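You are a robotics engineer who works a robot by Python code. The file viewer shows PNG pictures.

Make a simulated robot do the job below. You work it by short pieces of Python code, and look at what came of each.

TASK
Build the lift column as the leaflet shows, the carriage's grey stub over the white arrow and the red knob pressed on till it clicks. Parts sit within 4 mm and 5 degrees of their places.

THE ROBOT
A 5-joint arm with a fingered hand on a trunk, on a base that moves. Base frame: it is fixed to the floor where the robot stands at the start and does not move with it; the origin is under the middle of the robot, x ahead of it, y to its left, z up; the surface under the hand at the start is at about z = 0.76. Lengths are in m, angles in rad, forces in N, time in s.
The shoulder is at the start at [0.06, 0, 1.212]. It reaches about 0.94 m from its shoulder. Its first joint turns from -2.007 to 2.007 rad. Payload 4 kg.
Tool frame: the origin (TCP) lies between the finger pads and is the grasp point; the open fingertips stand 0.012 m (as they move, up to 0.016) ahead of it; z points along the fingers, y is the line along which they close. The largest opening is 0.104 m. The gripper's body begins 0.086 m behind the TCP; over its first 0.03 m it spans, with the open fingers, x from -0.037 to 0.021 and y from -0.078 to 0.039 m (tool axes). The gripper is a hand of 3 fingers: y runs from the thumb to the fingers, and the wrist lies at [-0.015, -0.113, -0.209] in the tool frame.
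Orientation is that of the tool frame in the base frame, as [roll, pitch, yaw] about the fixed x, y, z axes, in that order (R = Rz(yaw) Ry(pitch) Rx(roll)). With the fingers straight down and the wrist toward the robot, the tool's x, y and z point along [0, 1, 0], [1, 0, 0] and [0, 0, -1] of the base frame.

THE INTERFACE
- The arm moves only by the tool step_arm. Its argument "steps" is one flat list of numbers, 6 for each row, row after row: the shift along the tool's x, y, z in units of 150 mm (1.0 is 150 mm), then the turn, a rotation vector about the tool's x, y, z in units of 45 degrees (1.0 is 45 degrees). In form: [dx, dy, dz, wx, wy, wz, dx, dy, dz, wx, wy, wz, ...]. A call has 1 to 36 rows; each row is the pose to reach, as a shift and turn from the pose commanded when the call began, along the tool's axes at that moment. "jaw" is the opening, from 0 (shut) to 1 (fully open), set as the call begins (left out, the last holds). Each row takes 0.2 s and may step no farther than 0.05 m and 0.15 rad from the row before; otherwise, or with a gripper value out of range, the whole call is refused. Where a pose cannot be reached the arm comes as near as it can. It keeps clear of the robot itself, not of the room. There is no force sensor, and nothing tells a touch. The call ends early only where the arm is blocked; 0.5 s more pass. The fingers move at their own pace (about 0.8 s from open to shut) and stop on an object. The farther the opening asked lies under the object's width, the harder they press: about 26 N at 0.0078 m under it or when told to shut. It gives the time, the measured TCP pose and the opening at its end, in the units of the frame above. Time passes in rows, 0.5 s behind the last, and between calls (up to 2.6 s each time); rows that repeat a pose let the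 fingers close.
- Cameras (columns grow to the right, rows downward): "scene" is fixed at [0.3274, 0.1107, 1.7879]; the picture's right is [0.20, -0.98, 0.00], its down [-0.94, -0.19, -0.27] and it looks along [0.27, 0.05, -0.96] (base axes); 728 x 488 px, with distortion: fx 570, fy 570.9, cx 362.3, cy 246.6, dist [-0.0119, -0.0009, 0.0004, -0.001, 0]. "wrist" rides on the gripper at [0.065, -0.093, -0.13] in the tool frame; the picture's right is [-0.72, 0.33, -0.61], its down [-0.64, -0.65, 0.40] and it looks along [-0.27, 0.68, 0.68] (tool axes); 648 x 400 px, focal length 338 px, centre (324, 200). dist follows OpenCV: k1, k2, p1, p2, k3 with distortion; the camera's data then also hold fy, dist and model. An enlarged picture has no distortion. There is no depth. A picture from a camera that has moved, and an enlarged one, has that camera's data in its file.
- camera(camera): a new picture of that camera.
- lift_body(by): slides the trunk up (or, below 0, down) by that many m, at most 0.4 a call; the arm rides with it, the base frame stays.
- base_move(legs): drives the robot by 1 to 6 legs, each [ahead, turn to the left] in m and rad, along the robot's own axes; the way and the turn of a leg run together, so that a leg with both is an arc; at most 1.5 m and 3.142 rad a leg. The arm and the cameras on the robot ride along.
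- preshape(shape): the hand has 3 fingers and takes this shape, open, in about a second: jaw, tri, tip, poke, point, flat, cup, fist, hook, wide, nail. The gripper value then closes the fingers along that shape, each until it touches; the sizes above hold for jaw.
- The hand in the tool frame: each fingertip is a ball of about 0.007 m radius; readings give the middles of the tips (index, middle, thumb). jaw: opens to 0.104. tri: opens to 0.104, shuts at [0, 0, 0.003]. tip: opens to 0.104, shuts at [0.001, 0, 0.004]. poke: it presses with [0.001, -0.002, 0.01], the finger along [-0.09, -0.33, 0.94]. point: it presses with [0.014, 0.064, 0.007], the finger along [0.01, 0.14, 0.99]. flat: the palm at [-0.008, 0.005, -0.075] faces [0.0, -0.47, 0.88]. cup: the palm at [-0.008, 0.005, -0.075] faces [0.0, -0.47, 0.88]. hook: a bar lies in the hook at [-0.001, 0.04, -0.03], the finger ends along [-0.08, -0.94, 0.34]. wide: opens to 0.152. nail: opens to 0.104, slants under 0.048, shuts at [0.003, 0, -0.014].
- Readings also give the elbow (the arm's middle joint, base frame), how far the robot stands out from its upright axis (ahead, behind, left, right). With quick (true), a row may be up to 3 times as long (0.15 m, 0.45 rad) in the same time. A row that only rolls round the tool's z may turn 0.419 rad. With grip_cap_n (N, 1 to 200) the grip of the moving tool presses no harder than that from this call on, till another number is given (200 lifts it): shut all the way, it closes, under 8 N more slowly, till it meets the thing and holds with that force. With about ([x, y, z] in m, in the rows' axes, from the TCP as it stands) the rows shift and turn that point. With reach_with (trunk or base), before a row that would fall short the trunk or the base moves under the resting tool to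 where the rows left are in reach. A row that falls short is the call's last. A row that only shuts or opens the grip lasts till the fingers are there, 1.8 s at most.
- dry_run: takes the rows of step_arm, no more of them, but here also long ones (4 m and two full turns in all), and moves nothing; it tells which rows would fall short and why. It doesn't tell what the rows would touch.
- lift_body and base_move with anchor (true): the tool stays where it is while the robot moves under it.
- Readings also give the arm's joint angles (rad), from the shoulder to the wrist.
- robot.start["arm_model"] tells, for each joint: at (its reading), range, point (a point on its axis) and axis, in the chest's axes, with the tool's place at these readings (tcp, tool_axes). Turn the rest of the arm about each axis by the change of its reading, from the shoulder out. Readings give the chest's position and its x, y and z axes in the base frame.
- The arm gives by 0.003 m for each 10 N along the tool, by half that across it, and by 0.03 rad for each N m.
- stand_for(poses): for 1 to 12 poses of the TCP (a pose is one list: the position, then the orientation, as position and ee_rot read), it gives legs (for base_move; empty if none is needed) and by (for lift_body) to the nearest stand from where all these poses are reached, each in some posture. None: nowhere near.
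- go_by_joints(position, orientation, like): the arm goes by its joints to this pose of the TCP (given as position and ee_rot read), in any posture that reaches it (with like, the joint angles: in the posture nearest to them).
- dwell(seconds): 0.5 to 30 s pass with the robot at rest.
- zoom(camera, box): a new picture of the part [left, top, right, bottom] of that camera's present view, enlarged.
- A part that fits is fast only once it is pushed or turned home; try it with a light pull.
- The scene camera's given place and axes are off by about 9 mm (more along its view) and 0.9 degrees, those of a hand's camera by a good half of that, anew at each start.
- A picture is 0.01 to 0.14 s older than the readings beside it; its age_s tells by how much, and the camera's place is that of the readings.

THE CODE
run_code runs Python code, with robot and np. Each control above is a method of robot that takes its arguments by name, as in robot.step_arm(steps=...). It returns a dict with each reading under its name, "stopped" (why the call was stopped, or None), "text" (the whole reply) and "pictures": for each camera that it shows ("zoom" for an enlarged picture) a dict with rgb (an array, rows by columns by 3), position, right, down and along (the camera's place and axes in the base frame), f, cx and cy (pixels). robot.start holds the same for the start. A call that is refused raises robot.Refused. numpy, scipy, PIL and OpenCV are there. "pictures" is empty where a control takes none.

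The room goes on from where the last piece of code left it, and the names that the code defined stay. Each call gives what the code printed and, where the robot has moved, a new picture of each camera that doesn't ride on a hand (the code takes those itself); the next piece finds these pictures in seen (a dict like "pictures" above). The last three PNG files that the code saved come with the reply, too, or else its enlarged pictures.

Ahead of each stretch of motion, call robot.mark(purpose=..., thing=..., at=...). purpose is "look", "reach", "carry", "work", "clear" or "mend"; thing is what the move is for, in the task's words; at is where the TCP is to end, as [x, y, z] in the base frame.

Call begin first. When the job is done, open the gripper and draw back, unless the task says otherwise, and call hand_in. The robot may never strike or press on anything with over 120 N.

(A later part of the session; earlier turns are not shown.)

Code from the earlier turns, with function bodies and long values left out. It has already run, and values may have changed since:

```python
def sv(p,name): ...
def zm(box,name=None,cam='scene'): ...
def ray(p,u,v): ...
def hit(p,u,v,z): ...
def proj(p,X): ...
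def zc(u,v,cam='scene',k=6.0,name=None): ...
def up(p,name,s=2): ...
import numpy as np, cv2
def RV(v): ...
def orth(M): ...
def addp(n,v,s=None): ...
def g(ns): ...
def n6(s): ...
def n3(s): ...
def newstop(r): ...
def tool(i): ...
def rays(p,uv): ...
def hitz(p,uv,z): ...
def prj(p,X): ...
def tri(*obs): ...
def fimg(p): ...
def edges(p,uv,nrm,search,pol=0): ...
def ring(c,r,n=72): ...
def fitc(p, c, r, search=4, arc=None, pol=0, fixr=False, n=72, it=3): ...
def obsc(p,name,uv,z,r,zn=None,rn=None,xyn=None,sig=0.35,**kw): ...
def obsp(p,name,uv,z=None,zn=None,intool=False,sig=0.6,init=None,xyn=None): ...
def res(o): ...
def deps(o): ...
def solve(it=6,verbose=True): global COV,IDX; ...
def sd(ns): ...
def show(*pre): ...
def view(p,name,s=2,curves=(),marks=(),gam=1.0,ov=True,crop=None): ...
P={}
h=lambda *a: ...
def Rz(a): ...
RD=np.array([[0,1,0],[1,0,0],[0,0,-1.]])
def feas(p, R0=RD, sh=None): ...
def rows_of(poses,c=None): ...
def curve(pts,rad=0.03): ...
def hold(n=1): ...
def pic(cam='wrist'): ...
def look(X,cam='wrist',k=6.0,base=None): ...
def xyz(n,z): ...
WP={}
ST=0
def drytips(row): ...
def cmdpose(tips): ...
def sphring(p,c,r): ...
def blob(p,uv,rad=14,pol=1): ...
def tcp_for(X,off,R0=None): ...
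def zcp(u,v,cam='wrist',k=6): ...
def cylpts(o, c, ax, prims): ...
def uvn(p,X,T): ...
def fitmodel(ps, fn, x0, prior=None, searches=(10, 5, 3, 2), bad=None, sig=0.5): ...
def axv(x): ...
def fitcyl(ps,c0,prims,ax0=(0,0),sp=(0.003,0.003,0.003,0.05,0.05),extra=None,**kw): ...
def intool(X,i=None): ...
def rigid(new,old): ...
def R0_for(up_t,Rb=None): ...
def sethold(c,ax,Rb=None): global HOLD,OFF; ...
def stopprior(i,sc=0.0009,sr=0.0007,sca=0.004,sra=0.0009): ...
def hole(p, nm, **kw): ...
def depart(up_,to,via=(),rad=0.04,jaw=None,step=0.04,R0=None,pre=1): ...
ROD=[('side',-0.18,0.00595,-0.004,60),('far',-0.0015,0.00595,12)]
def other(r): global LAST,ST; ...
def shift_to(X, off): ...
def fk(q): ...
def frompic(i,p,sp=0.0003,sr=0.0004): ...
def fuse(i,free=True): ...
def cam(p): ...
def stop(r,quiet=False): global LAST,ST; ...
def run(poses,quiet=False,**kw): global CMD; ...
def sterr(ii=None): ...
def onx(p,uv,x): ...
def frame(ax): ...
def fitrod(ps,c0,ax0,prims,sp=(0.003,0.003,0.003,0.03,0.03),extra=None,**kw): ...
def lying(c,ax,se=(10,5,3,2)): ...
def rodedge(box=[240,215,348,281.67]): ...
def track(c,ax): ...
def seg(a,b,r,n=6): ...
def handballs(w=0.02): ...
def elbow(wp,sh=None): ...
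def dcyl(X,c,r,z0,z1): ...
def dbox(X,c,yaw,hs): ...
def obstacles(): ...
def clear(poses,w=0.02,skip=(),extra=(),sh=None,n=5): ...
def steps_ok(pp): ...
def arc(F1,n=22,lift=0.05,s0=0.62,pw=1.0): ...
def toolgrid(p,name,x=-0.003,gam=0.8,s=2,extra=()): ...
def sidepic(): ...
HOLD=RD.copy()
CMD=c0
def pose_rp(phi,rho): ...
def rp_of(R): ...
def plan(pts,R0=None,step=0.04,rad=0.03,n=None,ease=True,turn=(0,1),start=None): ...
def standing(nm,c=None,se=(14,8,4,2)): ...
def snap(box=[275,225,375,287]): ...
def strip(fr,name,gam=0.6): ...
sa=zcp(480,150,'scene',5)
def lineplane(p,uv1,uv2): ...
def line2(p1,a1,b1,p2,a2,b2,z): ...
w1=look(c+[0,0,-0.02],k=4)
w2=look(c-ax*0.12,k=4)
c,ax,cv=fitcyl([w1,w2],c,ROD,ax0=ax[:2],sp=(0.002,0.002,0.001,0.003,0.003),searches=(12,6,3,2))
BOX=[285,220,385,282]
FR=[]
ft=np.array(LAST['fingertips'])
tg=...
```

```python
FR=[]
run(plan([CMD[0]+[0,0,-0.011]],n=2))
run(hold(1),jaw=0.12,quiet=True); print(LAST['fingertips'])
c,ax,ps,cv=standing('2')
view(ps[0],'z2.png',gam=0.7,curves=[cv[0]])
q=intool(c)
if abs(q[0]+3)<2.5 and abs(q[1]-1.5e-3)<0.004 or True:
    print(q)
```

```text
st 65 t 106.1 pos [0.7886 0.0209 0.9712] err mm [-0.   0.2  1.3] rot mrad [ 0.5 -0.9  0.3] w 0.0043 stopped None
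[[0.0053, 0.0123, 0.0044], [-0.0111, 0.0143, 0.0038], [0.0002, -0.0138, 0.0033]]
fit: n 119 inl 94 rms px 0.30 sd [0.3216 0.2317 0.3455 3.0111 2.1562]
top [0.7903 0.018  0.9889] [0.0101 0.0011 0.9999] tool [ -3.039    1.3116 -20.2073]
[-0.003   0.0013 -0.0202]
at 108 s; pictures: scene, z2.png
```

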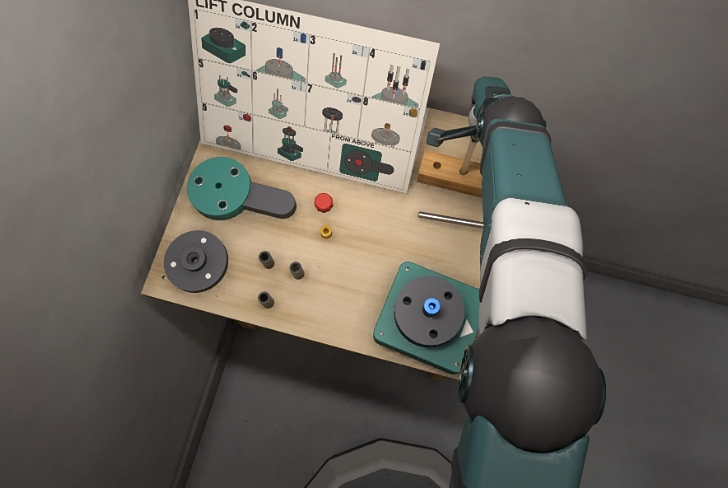

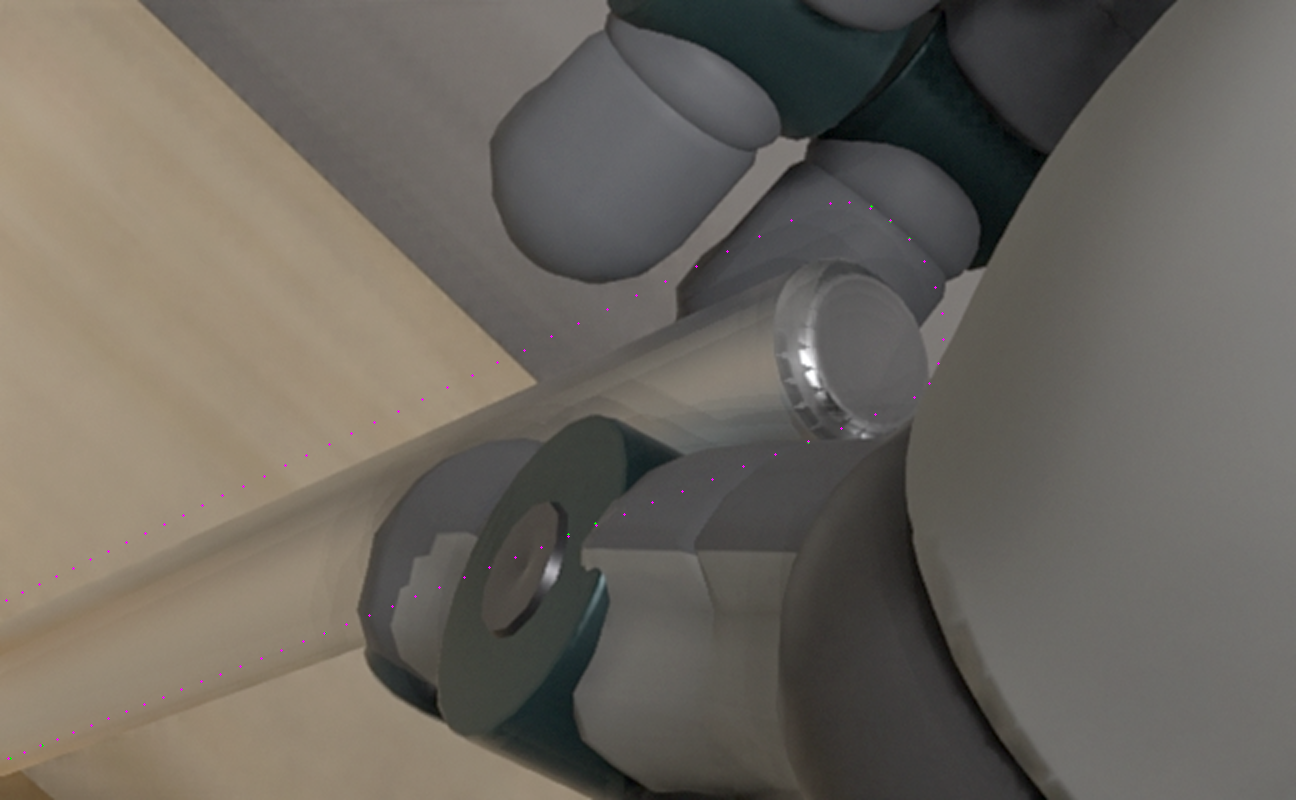

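```python
c=hitz(ps[0],h(868,350),P['rod.z']); print(c,intool(c)*1e3)
c,ax,ps,cv=standing('2',c,se=(6,3,2)); view(ps[0],'z2.png',gam=0.7,curves=[cv[0]])
q=intool(c); print(q*1e3)
tg=shift_to(c,[-0.003,0.001,-0.016]); print((tg-CMD[0])*1e3)
if np.linalg.norm(tg-CMD[0])<0.006:
    run(plan([tg],n=1))
    run(hold(1),jaw=0.0,grip_cap_n=10); snap(BOX)
    strip(FR,'z1.png')
```

```text
[0.7896 0.0154 0.9852] [ -5.5587   0.5179 -16.5739]
fit: n 160 inl 146 rms px 0.30 sd [0.259  0.1825 0.2863 2.7016 1.9576]
top [0.7894 0.0166 0.9851] [ 0.0018 -0.0023  1.    ] tool [ -4.4018   0.3099 -16.4895]
[ -4.4018   0.3099 -16.4895]
[-0.6789 -1.4078  0.488 ]
st 67 t 108.7 pos [0.7883 0.0197 0.9702] err mm [ 0.4  0.3 -0.2] rot mrad [-0.2 -0.9  2.4] w 0.0123 stopped None
st 68 t 109.6 pos [0.7883 0.0197 0.9699] err mm [ 0.4  0.4 -0.4] rot mrad [-0.9  0.1  2.5] w 0.0052 stopped None
t 109.6 [[0.006, 0.0081, 0.003], [-0.0108, 0.01, 0.0036], [0.0001, -0.0079, 0.0029]] 0.0052
at 110 s; pictures: scene, z2.png, z1.png
```

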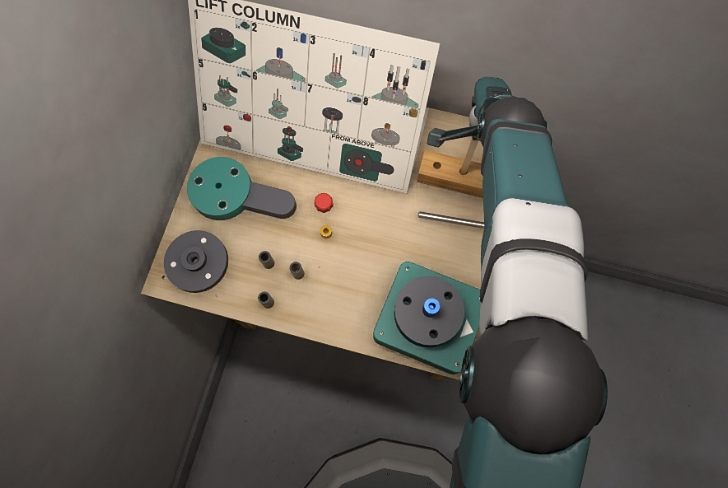

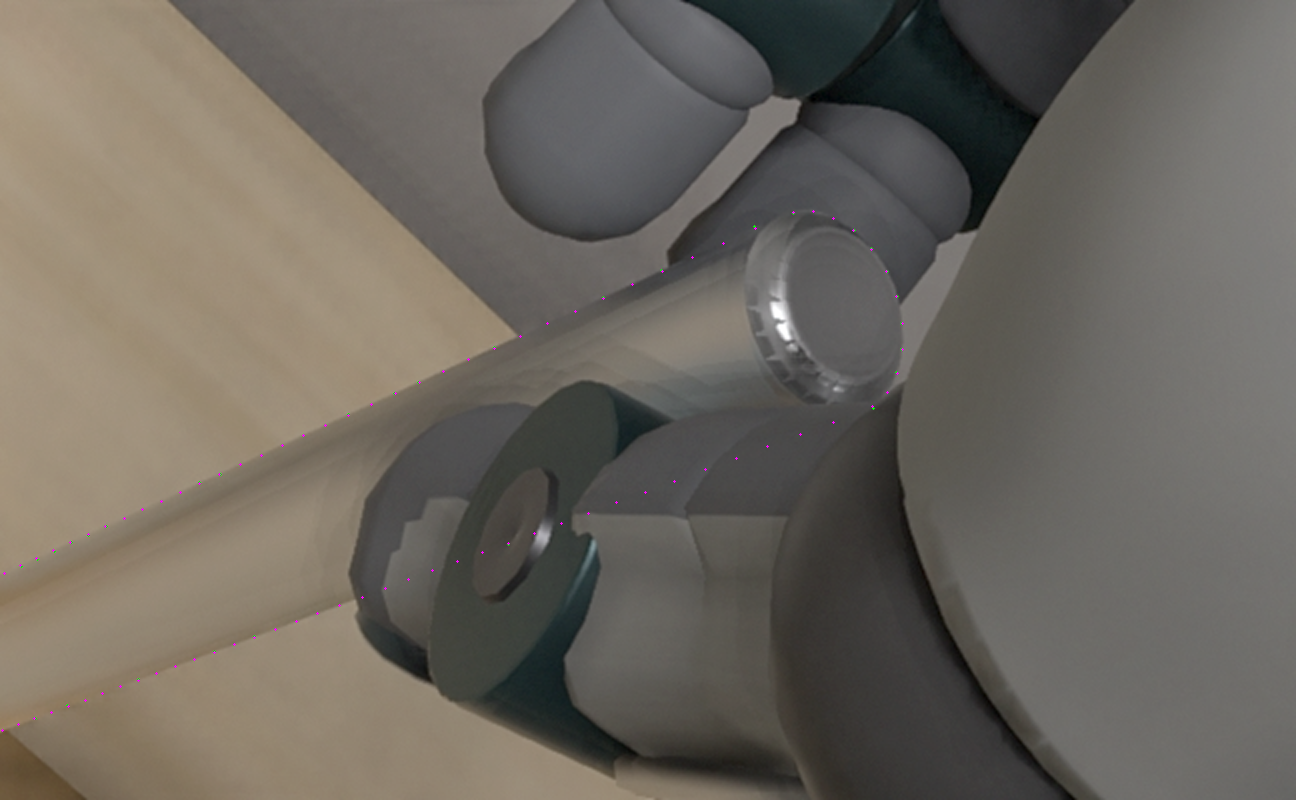

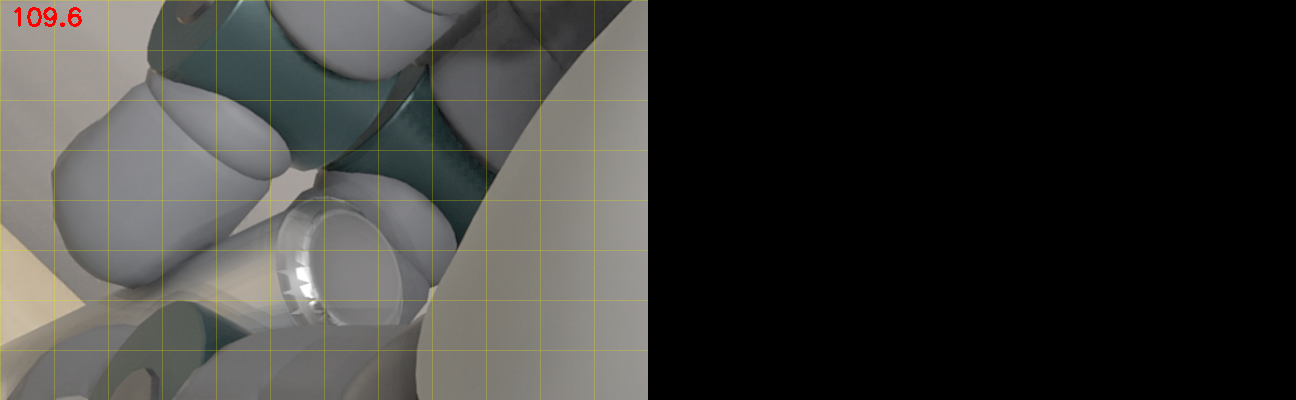

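```python
robot.mark(purpose='carry',thing='second rod',at=[float(x) for x in xyz('HC',1.02)])
run(plan([CMD[0]+[0,0,0.015]],n=2),quiet=True); snap(BOX)
for k in range(4): stop(robot.dwell(seconds=2),quiet=True); snap(BOX)
strip(FR,'z1.png')
```

```text
t 110.5 [[0.006, 0.0081, 0.003], [-0.0108, 0.01, 0.0036], [0.0002, -0.0075, 0.0028]] 0.0027
t 112.5 [[0.0064, 0.0059, 0.0027], [-0.0108, 0.01, 0.0036], [0.0002, -0.0075, 0.0028]] 0.0031
t 114.5 [[0.0064, 0.0059, 0.0027], [-0.0108, 0.01, 0.0036], [0.0002, -0.0075, 0.0028]] 0.0031
t 116.5 [[0.0064, 0.0059, 0.0027], [-0.0108, 0.01, 0.0036], [0.0002, -0.0075, 0.0028]] 0.0034
t 118.5 [[0.0064, 0.0059, 0.0027], [-0.0108, 0.01, 0.0036], [0.0002, -0.0075, 0.0028]] 0.0041
at 119 s; pictures: scene, z1.png
```

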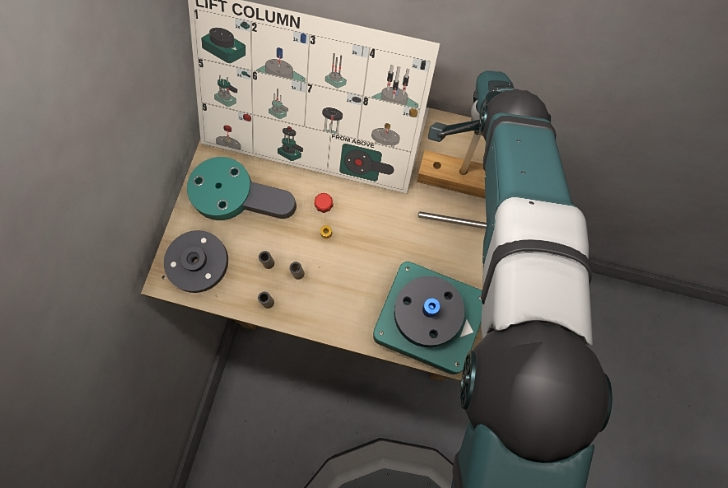

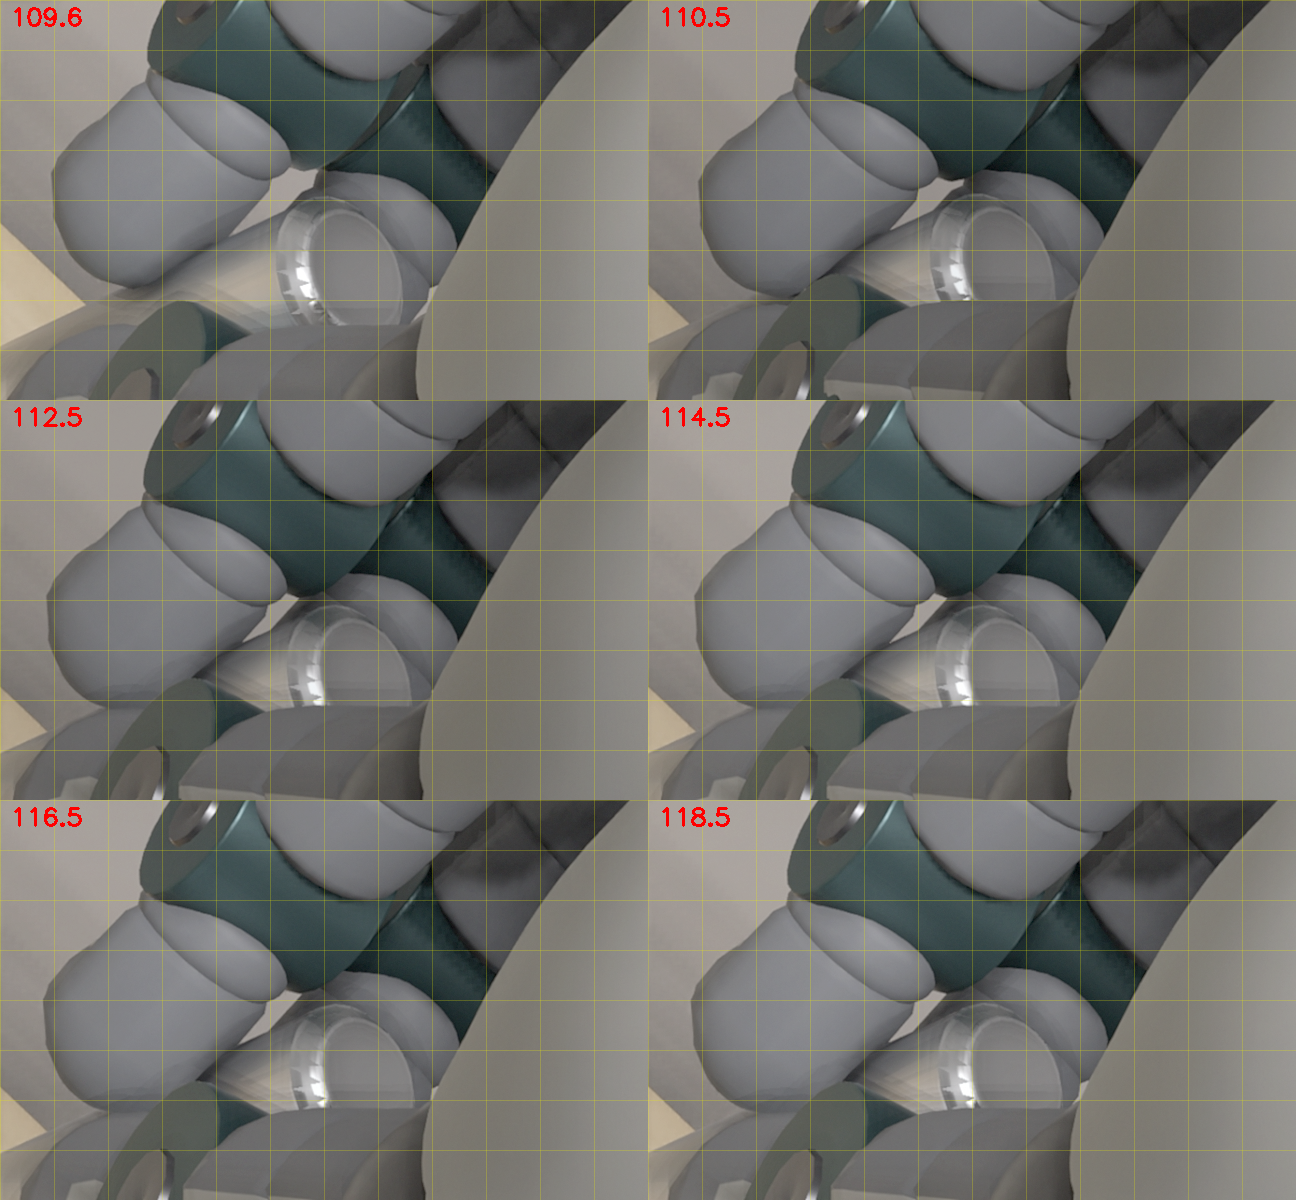

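```python
c=hitz(FR[-1][1],np.array([370,275.]),P['rod.z']+0.015); print(intool(c)*1e3)
c,ax,ps,cv=standing('2',c,se=(8,4,2)); view(ps[0],'z1.png',gam=0.7,curves=[cv[0]])
RTOP=intool(c); RB=RTOP+[0,0,0.22]
def smooth(pts,rad,vmax=0.034,acc=0.008,R0=None,start=None,turn=(0,1)):
    # rows with a gently rising and falling speed
    p0,Rs=CMD if start is None else start
    C=curve([p0]+list(pts),rad); s=np.r_[0,np.cumsum(np.linalg.norm(np.diff(C,axis=0),axis=1))]; L=s[-1]
    a=rp_of(Rs); b=rp_of(HOLD if R0 is None else R0); ang=np.linalg.norm(b-a)/(turn[1]-turn[0])
    for n in range(1,200):
        v=np.minimum(vmax,acc*np.minimum(np.arange(n)+0.7,np.arange(n)[::-1]+0.5))
        if v.sum()>=L and ang*v.max()/v.sum()<0.115: break
    u=np.cumsum(v)/v.sum(); out=[]
    for t in u:
        p=np.array([np.interp(t*L,s,C[:,k]) for k in range(3)]); f=np.clip((t-turn[0])/(turn[1]-turn[0]),0,1)
        out.append((p,feas(p,pose_rp(*(a+(b-a)*f)))))
    return out
HOLD=RD.copy(); tg=tcp_for(xyz('HC',P['disk.z']+0.009),RB)
pp=smooth([CMD[0]+[0,0,0.09],[0.66,0.005,tg[2]+0.045],[tg[0],tg[1],tg[2]+0.045],tg],rad=[0.05,0.05,0.02]); print(len(pp),steps_ok(pp))
print('rod foot vs coupler',min(dcyl(p+R@RB,xyz('D',0),0.0125,0.76,P['disk.z']+0.036) for p,R in pp))
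if abs(RTOP[0]+0.004)<0.002 and abs(RTOP[2]+0.015)<0.005:
    r=run(pp); print(r['fingertips']); up(WP,'w.png')
```

```text
[ -5.3554   3.7752 -14.5203]
fit: n 154 inl 141 rms px 0.28 sd [0.2633 0.1863 0.288  2.7602 1.9986]
top [0.7907 0.0152 1.0011] [ 0.0085 -0.0126  0.9999] tool [ -4.8211   2.8716 -15.3884]
17 (np.float64(0.03377484734029637), np.float64(0.014813571806043696))
rod foot vs coupler 0.01976492442957323
st 74 t 122.4 pos [0.4693 0.0362 1.0611] err mm [-1.  -0.9 -1.5] rot mrad [-2.   0.8  1.2] w 0.004 stopped None
[[0.005, 0.0055, 0.0033], [-0.0119, 0.0093, 0.0033], [0.0002, -0.0075, 0.0028]]
at 122 s; pictures: scene, z1.png, w.png
```

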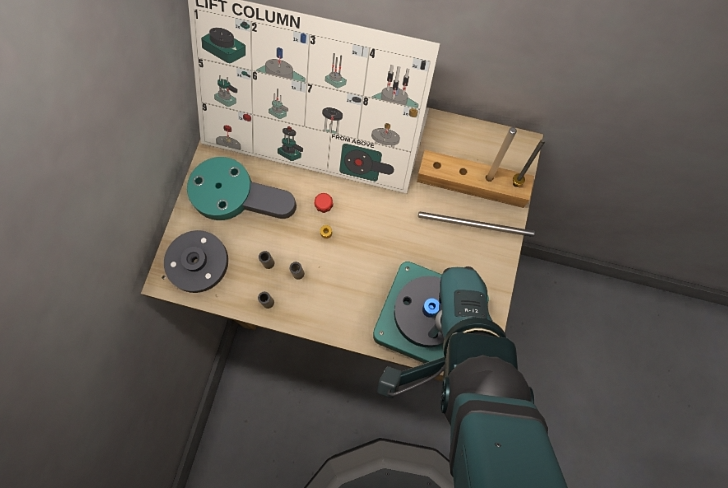

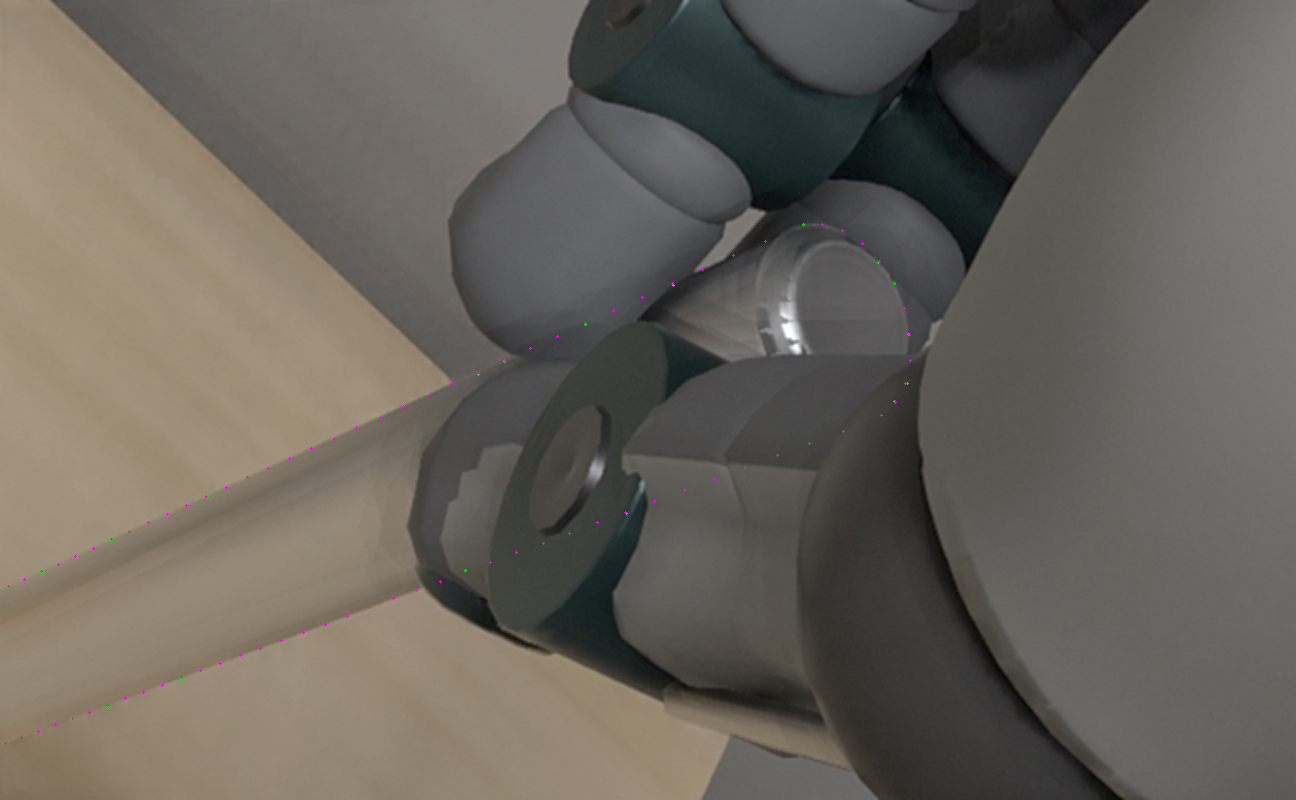

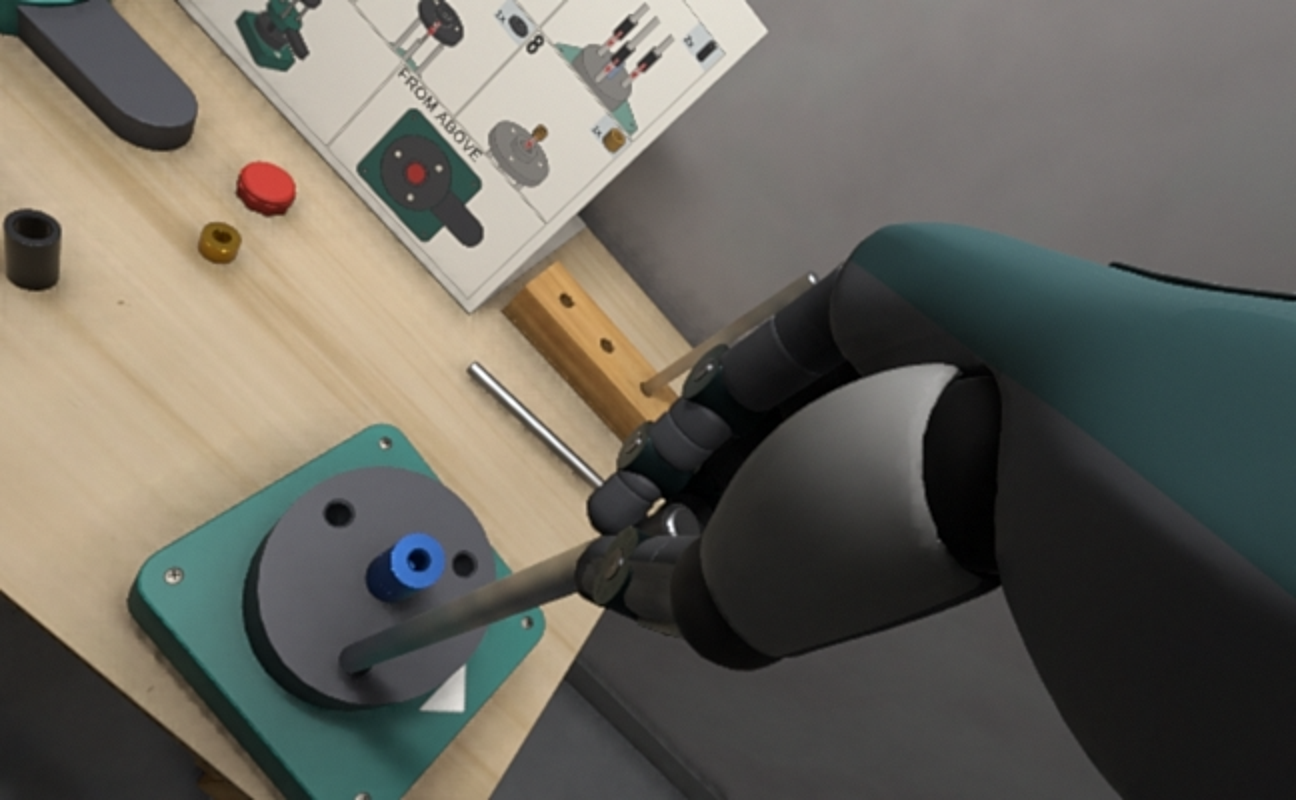

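```python
print(ROD, RTOP, RB if 'RB' in globals() else None)
show('H','D.','disk')
HCp=xyz('HC','disk.z')
w1=look(HCp,'wrist',6); s1_=look(HCp,'scene',6)
view(w1,'a.png',2,curves=[ring(HCp,0.00615),ring(HCp,0.0077)],gam=0.7)
view(s1_,'b.png',2,curves=[ring(HCp,0.00615),ring(HCp,0.0077)],gam=0.7)
view(WP,'c.png',2,gam=0.7)
```

```text
[('side', -0.18, 0.00595, -0.004, 60), ('far', -0.0015, 0.00595, 12)] [-0.0048  0.0029 -0.0154] [-0.0048  0.0029  0.2046]
D.th 1.8(1.1); D.x 511.6(0.9); D.y 44.5(0.5); HA.x 520.1(0.9); HA.y 83.6(0.5); HB.x 541.2(0.9); HB.y 17.6(0.5); HC.x 473.5(0.9); HC.y 32.4(0.5); disk.r 57.8(0.1); disk.x 569.6(0.9); disk.y 58.8(0.5); disk.z 849.0(1.1)
at 122 s; pictures: a.png, b.png, c.png
```

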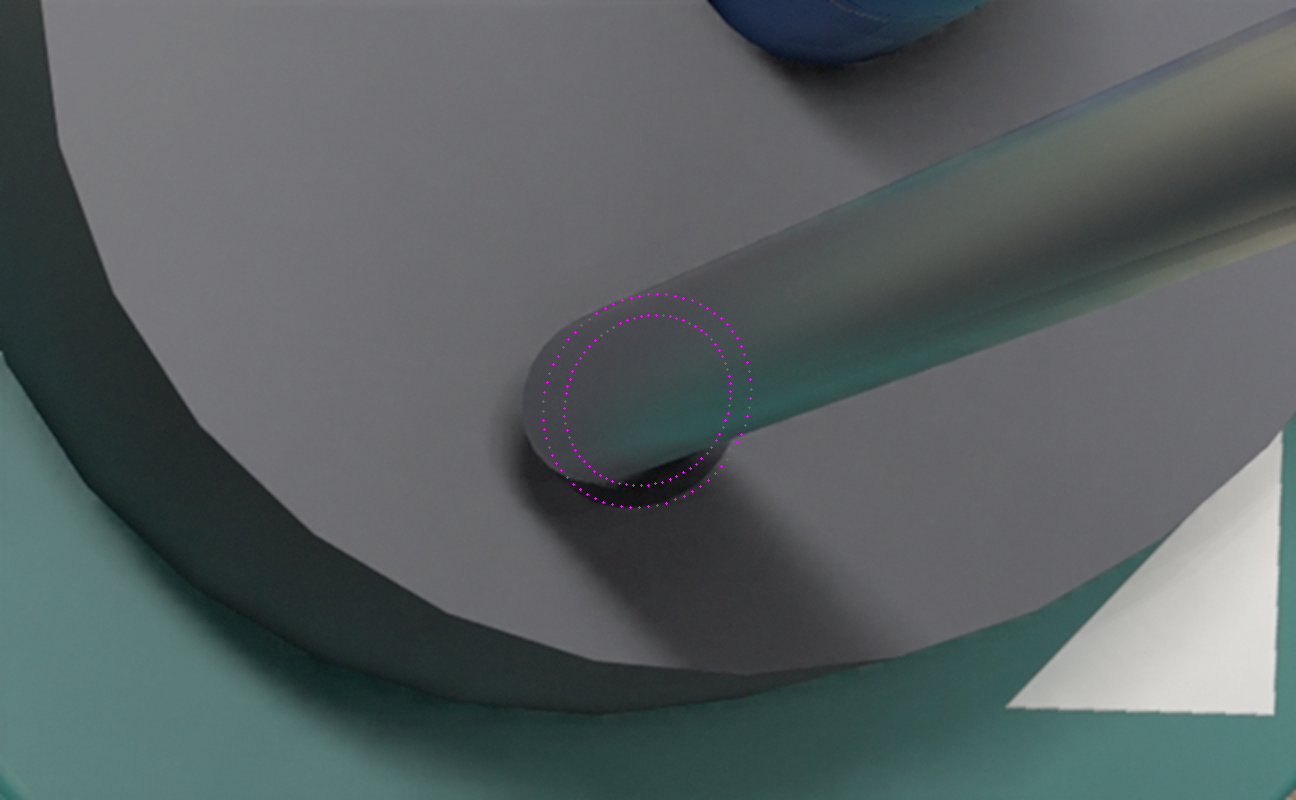

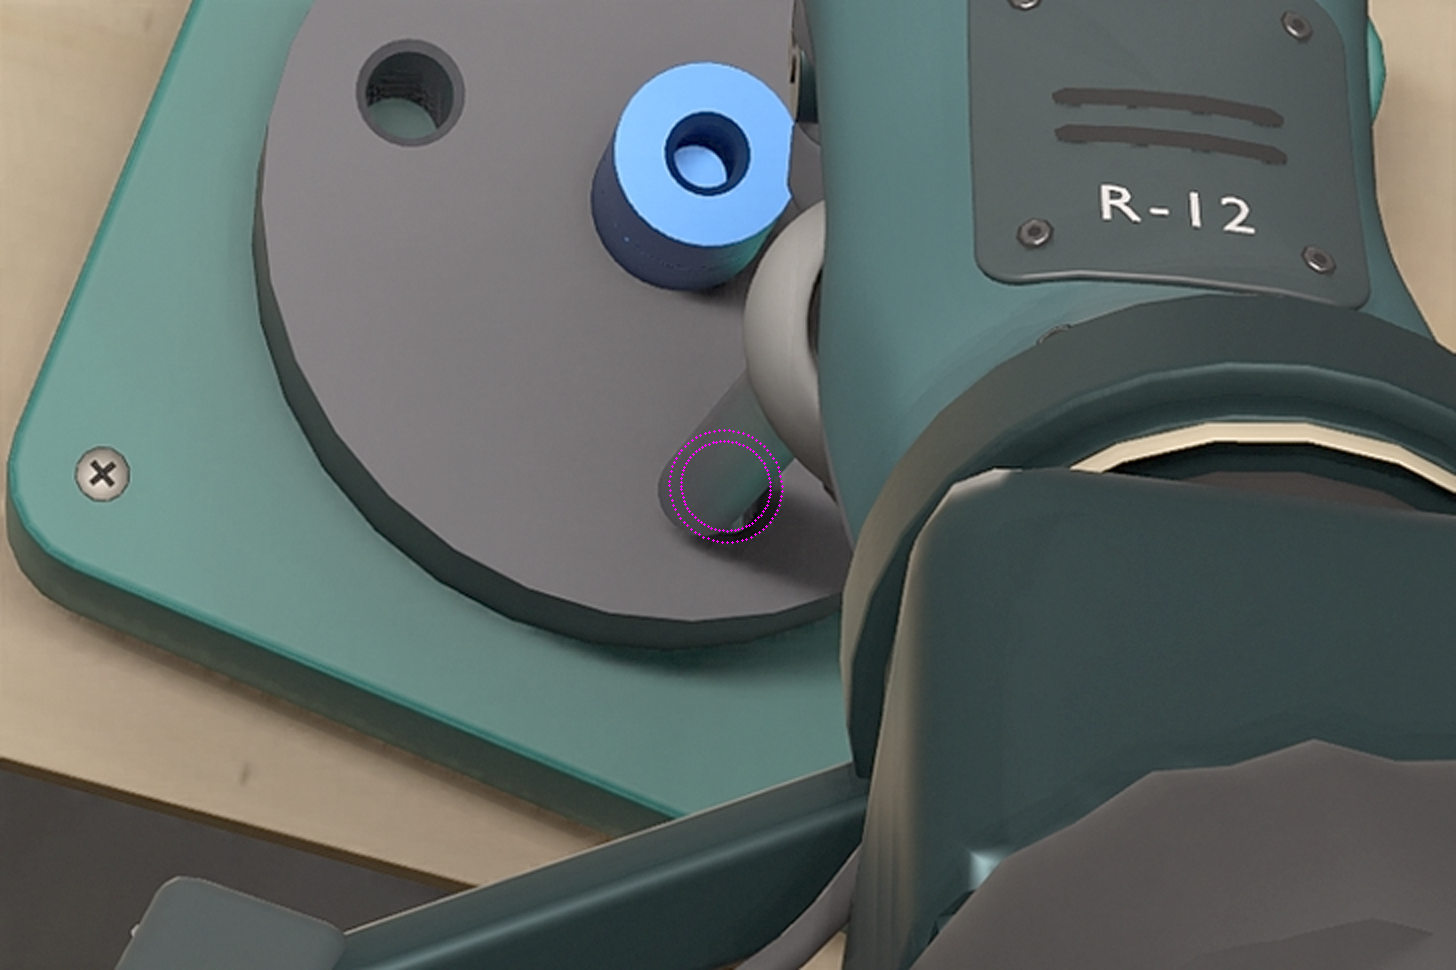

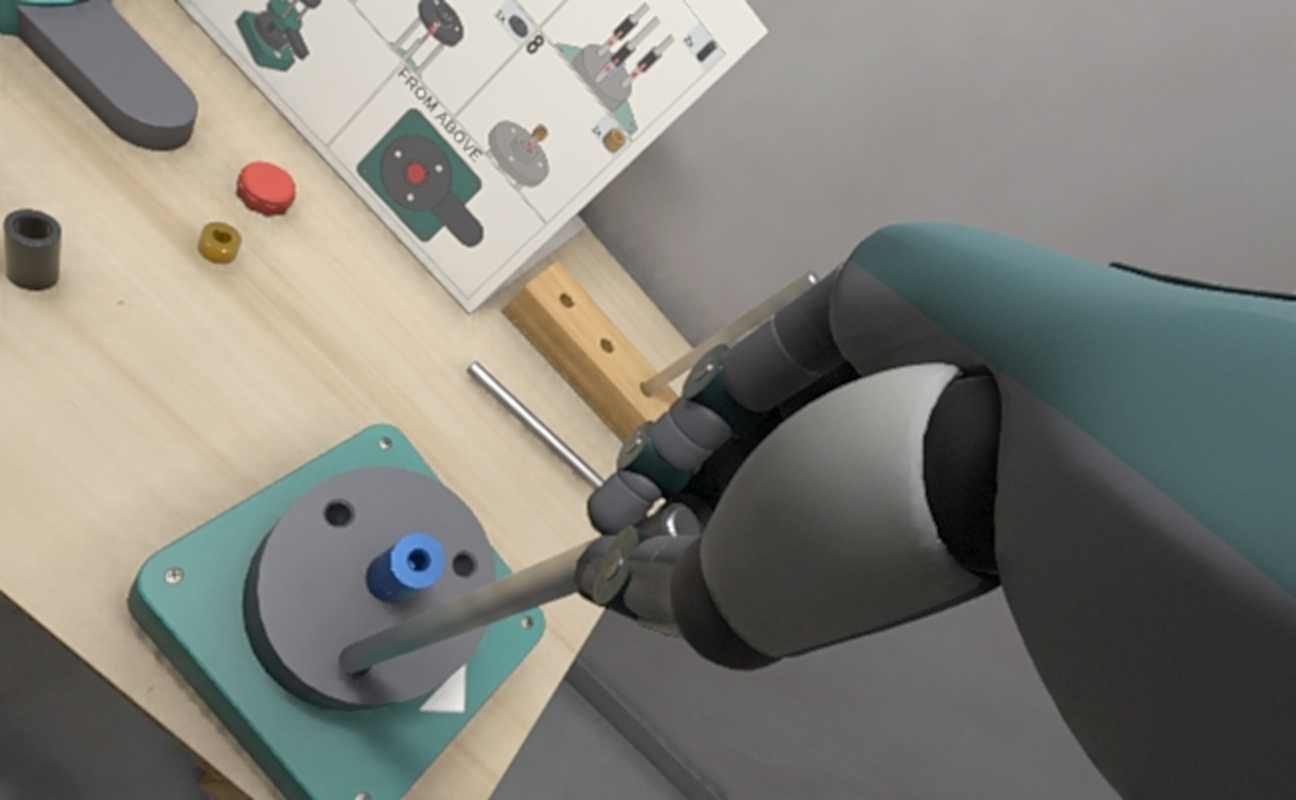

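```python
wA=look(xyz('HA','disk.z'),'wrist',6); hole(wA,'HA')
wB=look(xyz('HB','disk.z'),'wrist',6); hole(wB,'HB',arc=(-100,120))
hole(s1_,'HA')
obsc(w1,'HC',None,P['disk.z'],0.0077,zn='disk.z',rn='ho.r',search=3,fixr=True,arc=(35,110))
obsc(s1_,'HC',None,P['disk.z'],0.0077,zn='disk.z',rn='ho.r',search=3,fixr=True,arc=(5,85))
solve(); show('H','D.','disk.z'); sterr([ST])
o,R=tool(ST); top=o+R@RTOP; 
w2=look(top+[0,0,-0.08],'wrist',3); w3=look(top,'wrist',6)
FOOT=[('near',0.0012,0.00595,24),('side',0.003,0.00595,0.16,70)]
HCp=xyz('HC','disk.z')
c0=HCp+[-0.003,0.004,0.007]
def ex(x): return (x[:3]+axv(x)*0.22-top)/np.array([0.001,0.001,0.0015])
ax0=(top-c0)/np.linalg.norm(top-c0)
badS=[[(745,370),(790,450),(1456,970),(1456,0),(760,0)]]
c,ax,cv=fitcyl([w1,s1_,w2],c0,FOOT,ax0=ax0[:2],extra=ex,searches=(16,8,4,2),bad=[[],badS,[]])
print(c,ax,c-HCp,top, c+ax*.22)
view(w1,'a.png',2,curves=[cv[0],ring(HCp,0.0077)],gam=0.7)
view(s1_,'b.png',2,curves=[cv[1],ring(HCp,0.0077)],gam=0.7)
view(w2,'c.png',2,curves=[cv[2],ring(c+ax*.22,0.006)],gam=0.7)
```

```text
HA       wrist [0.5199 0.0839 0.849 ] r 7.70 rms 0.38 n 72 1.00
HB       wrist [0.5408 0.018  0.849 ] r 7.70 rms 0.24 n 44 1.00
HA       scene [0.5201 0.0836 0.849 ] r 7.70 rms 0.20 n 72 1.00
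HC       wrist [0.4732 0.0328 0.849 ] r 7.70 rms 0.15 n 15 1.00
HC       scene [0.4734 0.0325 0.849 ] r 7.70 rms 0.13 n 17 1.00
chi [('cB', 'w0', 4.5), ('cC', 's0', 4.4), ('s3', 'w0', 3.7), ('bush', 's0', 3.4), ('scr', 's0', 3.6), ('scr', 'w0', 3.3), ('blue', 'w2', 4.6), ('GC', 's4', 3.1)]
scene [-1.1897  2.5003  1.7159 14.7947 -7.0394 23.904 ] +- [0.8784 1.0099 1.2137 0.8115 0.7444 1.2558]
wrist [ 2.7196 -0.5908  5.1399  4.8621  2.0483 -7.5692] +- [0.3774 0.414  1.3496 1.0132 0.7779 1.0006]
D.th 1.7(1.1); D.x 511.6(0.9); D.y 44.6(0.5); HA.x 520.2(0.9); HA.y 83.6(0.5); HB.x 541.2(0.9); HB.y 17.6(0.5); HC.x 473.5(0.9); HC.y 32.4(0.5); disk.z 848.8(1.1)
74 vs cmd [-0.8 -1.1 -1.4] [-2.3  0.7  1.6] vs fused [ 0.2 -0.2  0.  -0.3 -0.1  0.5]
fit: n 369 inl 284 rms px 0.31 sd [0.1002 0.0623 0.382  1.6982 1.1361]
[0.4692 0.0368 0.8586] [ 0.0167 -0.027   0.9995] [-0.0043  0.0044  0.0098] [0.4727 0.0313 1.0765] [0.4729 0.0308 1.0785]
at 122 s; pictures: a.png, b.png, c.png
```

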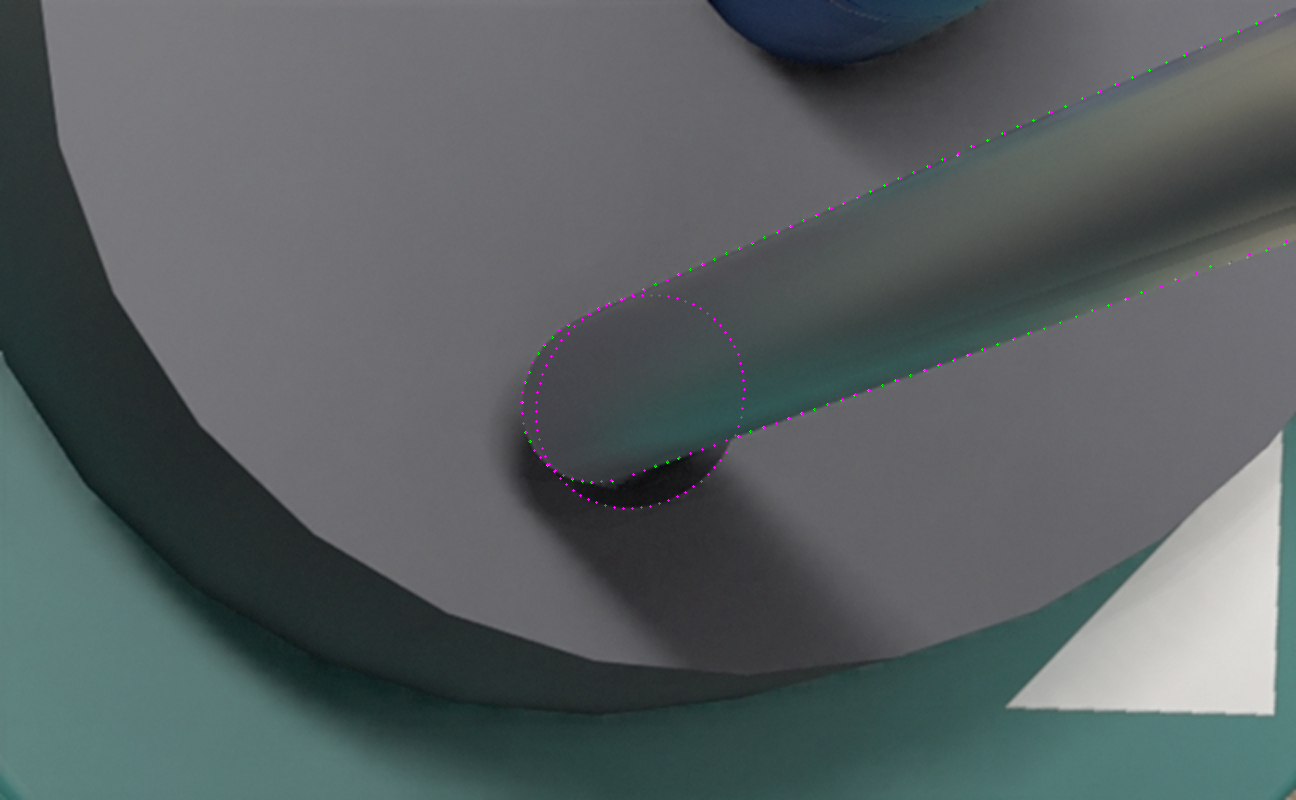

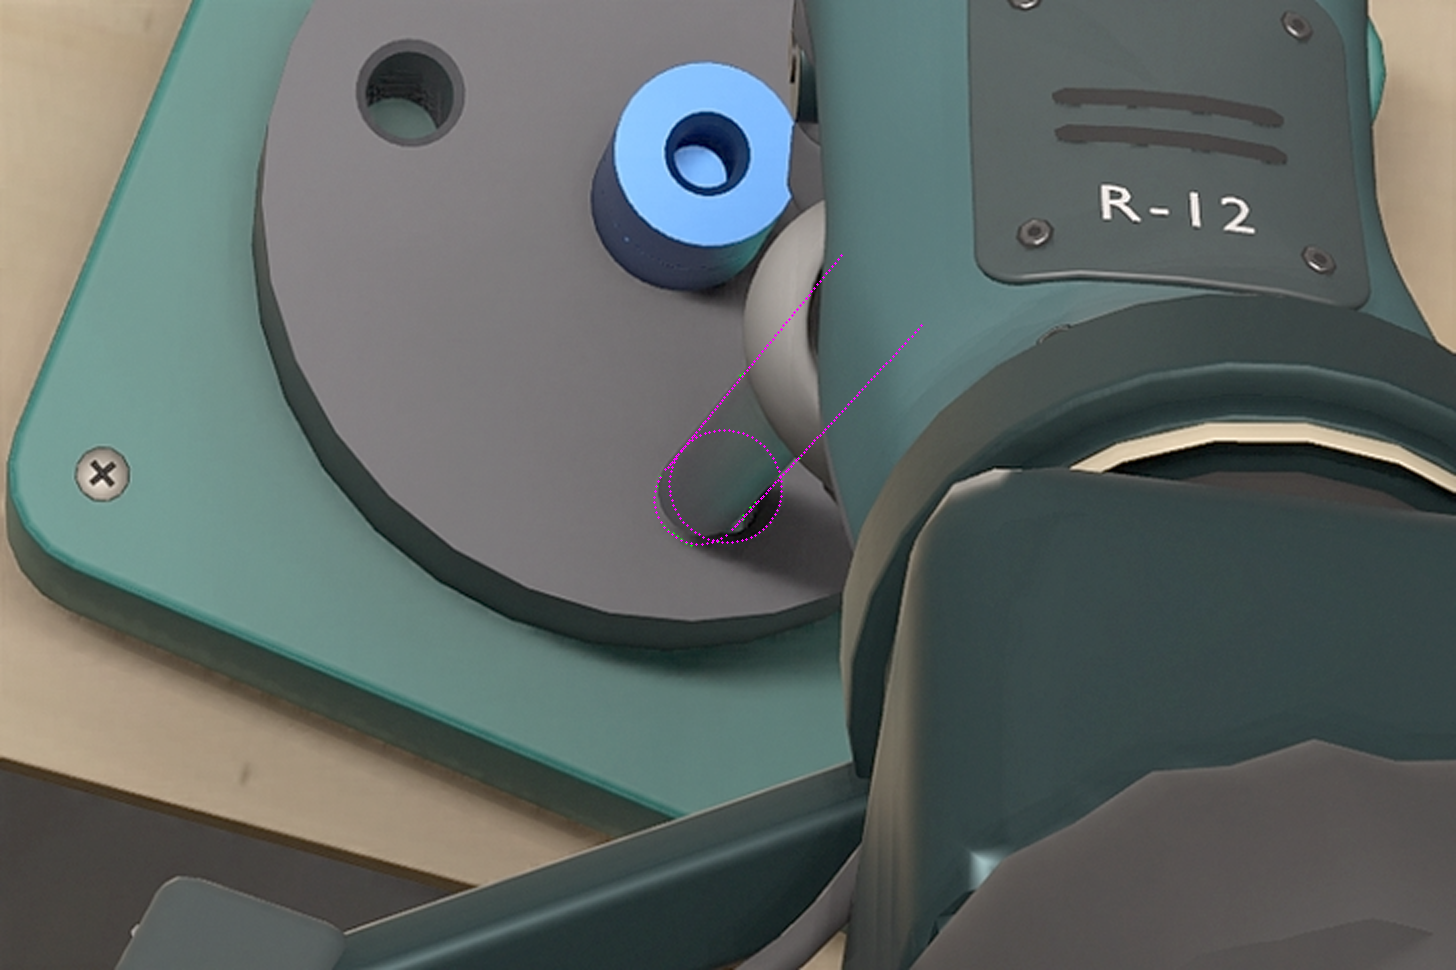

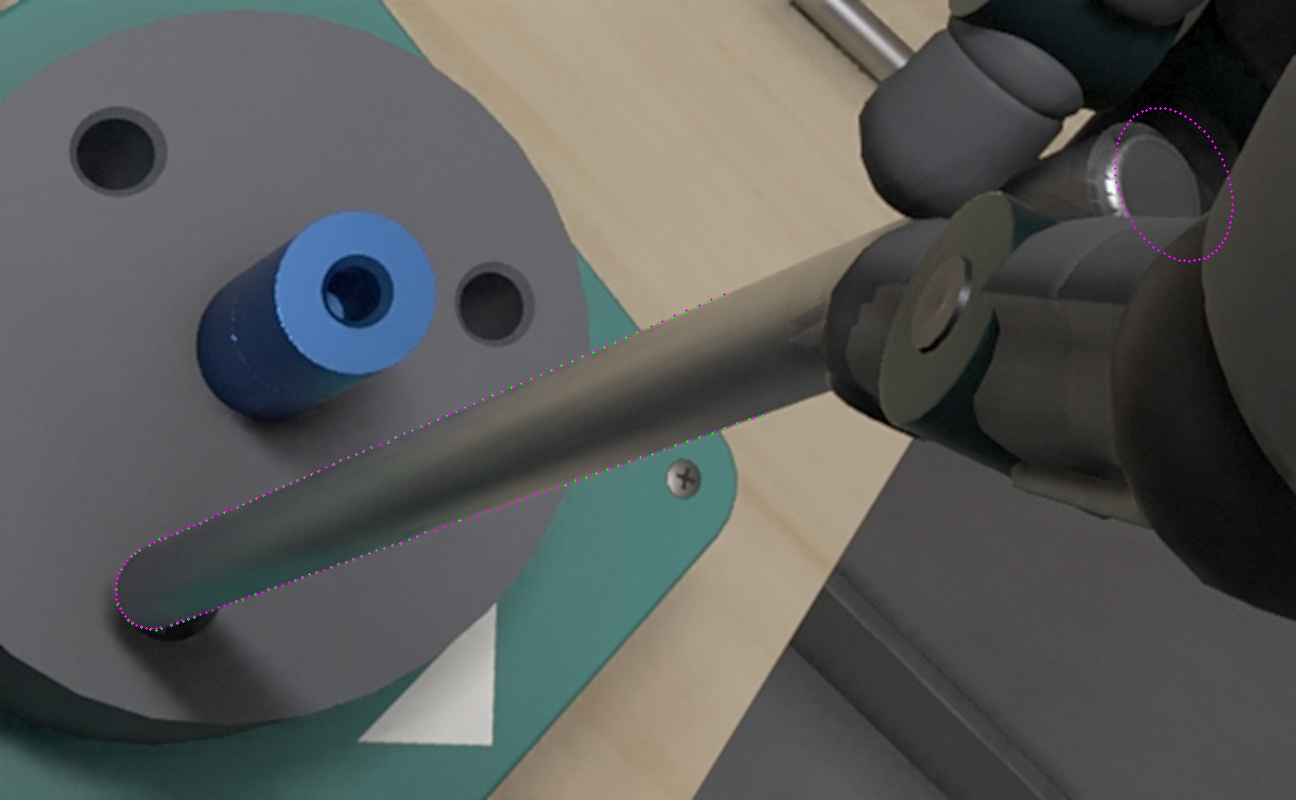

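```python
FULL=[('near',0.0014,0.00595,24),('side',0.003,0.00595,0.16,70)]
w3=look(top,'wrist',6)
def ex(x): return (x[:3]+axv(x)*0.22-top)/np.array([0.001,0.001,0.0003])
badS=[[(745,370),(790,450),(1456,970),(1456,0),(760,0)],[(660,515),(790,515),(790,600),(660,600)]]
c,ax,cv=fitcyl([w1,s1_,w2],c+[0.0005,-0.0005,-0.002],FULL,ax0=ax[:2],extra=ex,searches=(4,2,1.5),bad=[[],badS,[]])
print(c,ax,c-HCp,top, c+ax*.22)
view(w1,'a.png',2,curves=[cv[0],ring(HCp,0.0077)],gam=0.7)
view(s1_,'b.png',5,curves=[cv[1]],gam=0.5,crop=(280,160,440,300))
view(w3,'c.png',2,curves=[ring(c+ax*.22,0.0045),ring(c+ax*.2185,0.006)],gam=0.6)
```

```text
fit: n 350 inl 289 rms px 0.35 sd [0.0749 0.0469 0.2719 1.495  1.0034]
[0.4696 0.0365 0.857 ] [ 0.0122 -0.024   0.9996] [-0.0039  0.0041  0.0082] [0.4727 0.0313 1.0765] [0.4723 0.0312 1.0769]
at 122 s; pictures: a.png, b.png, c.png
```

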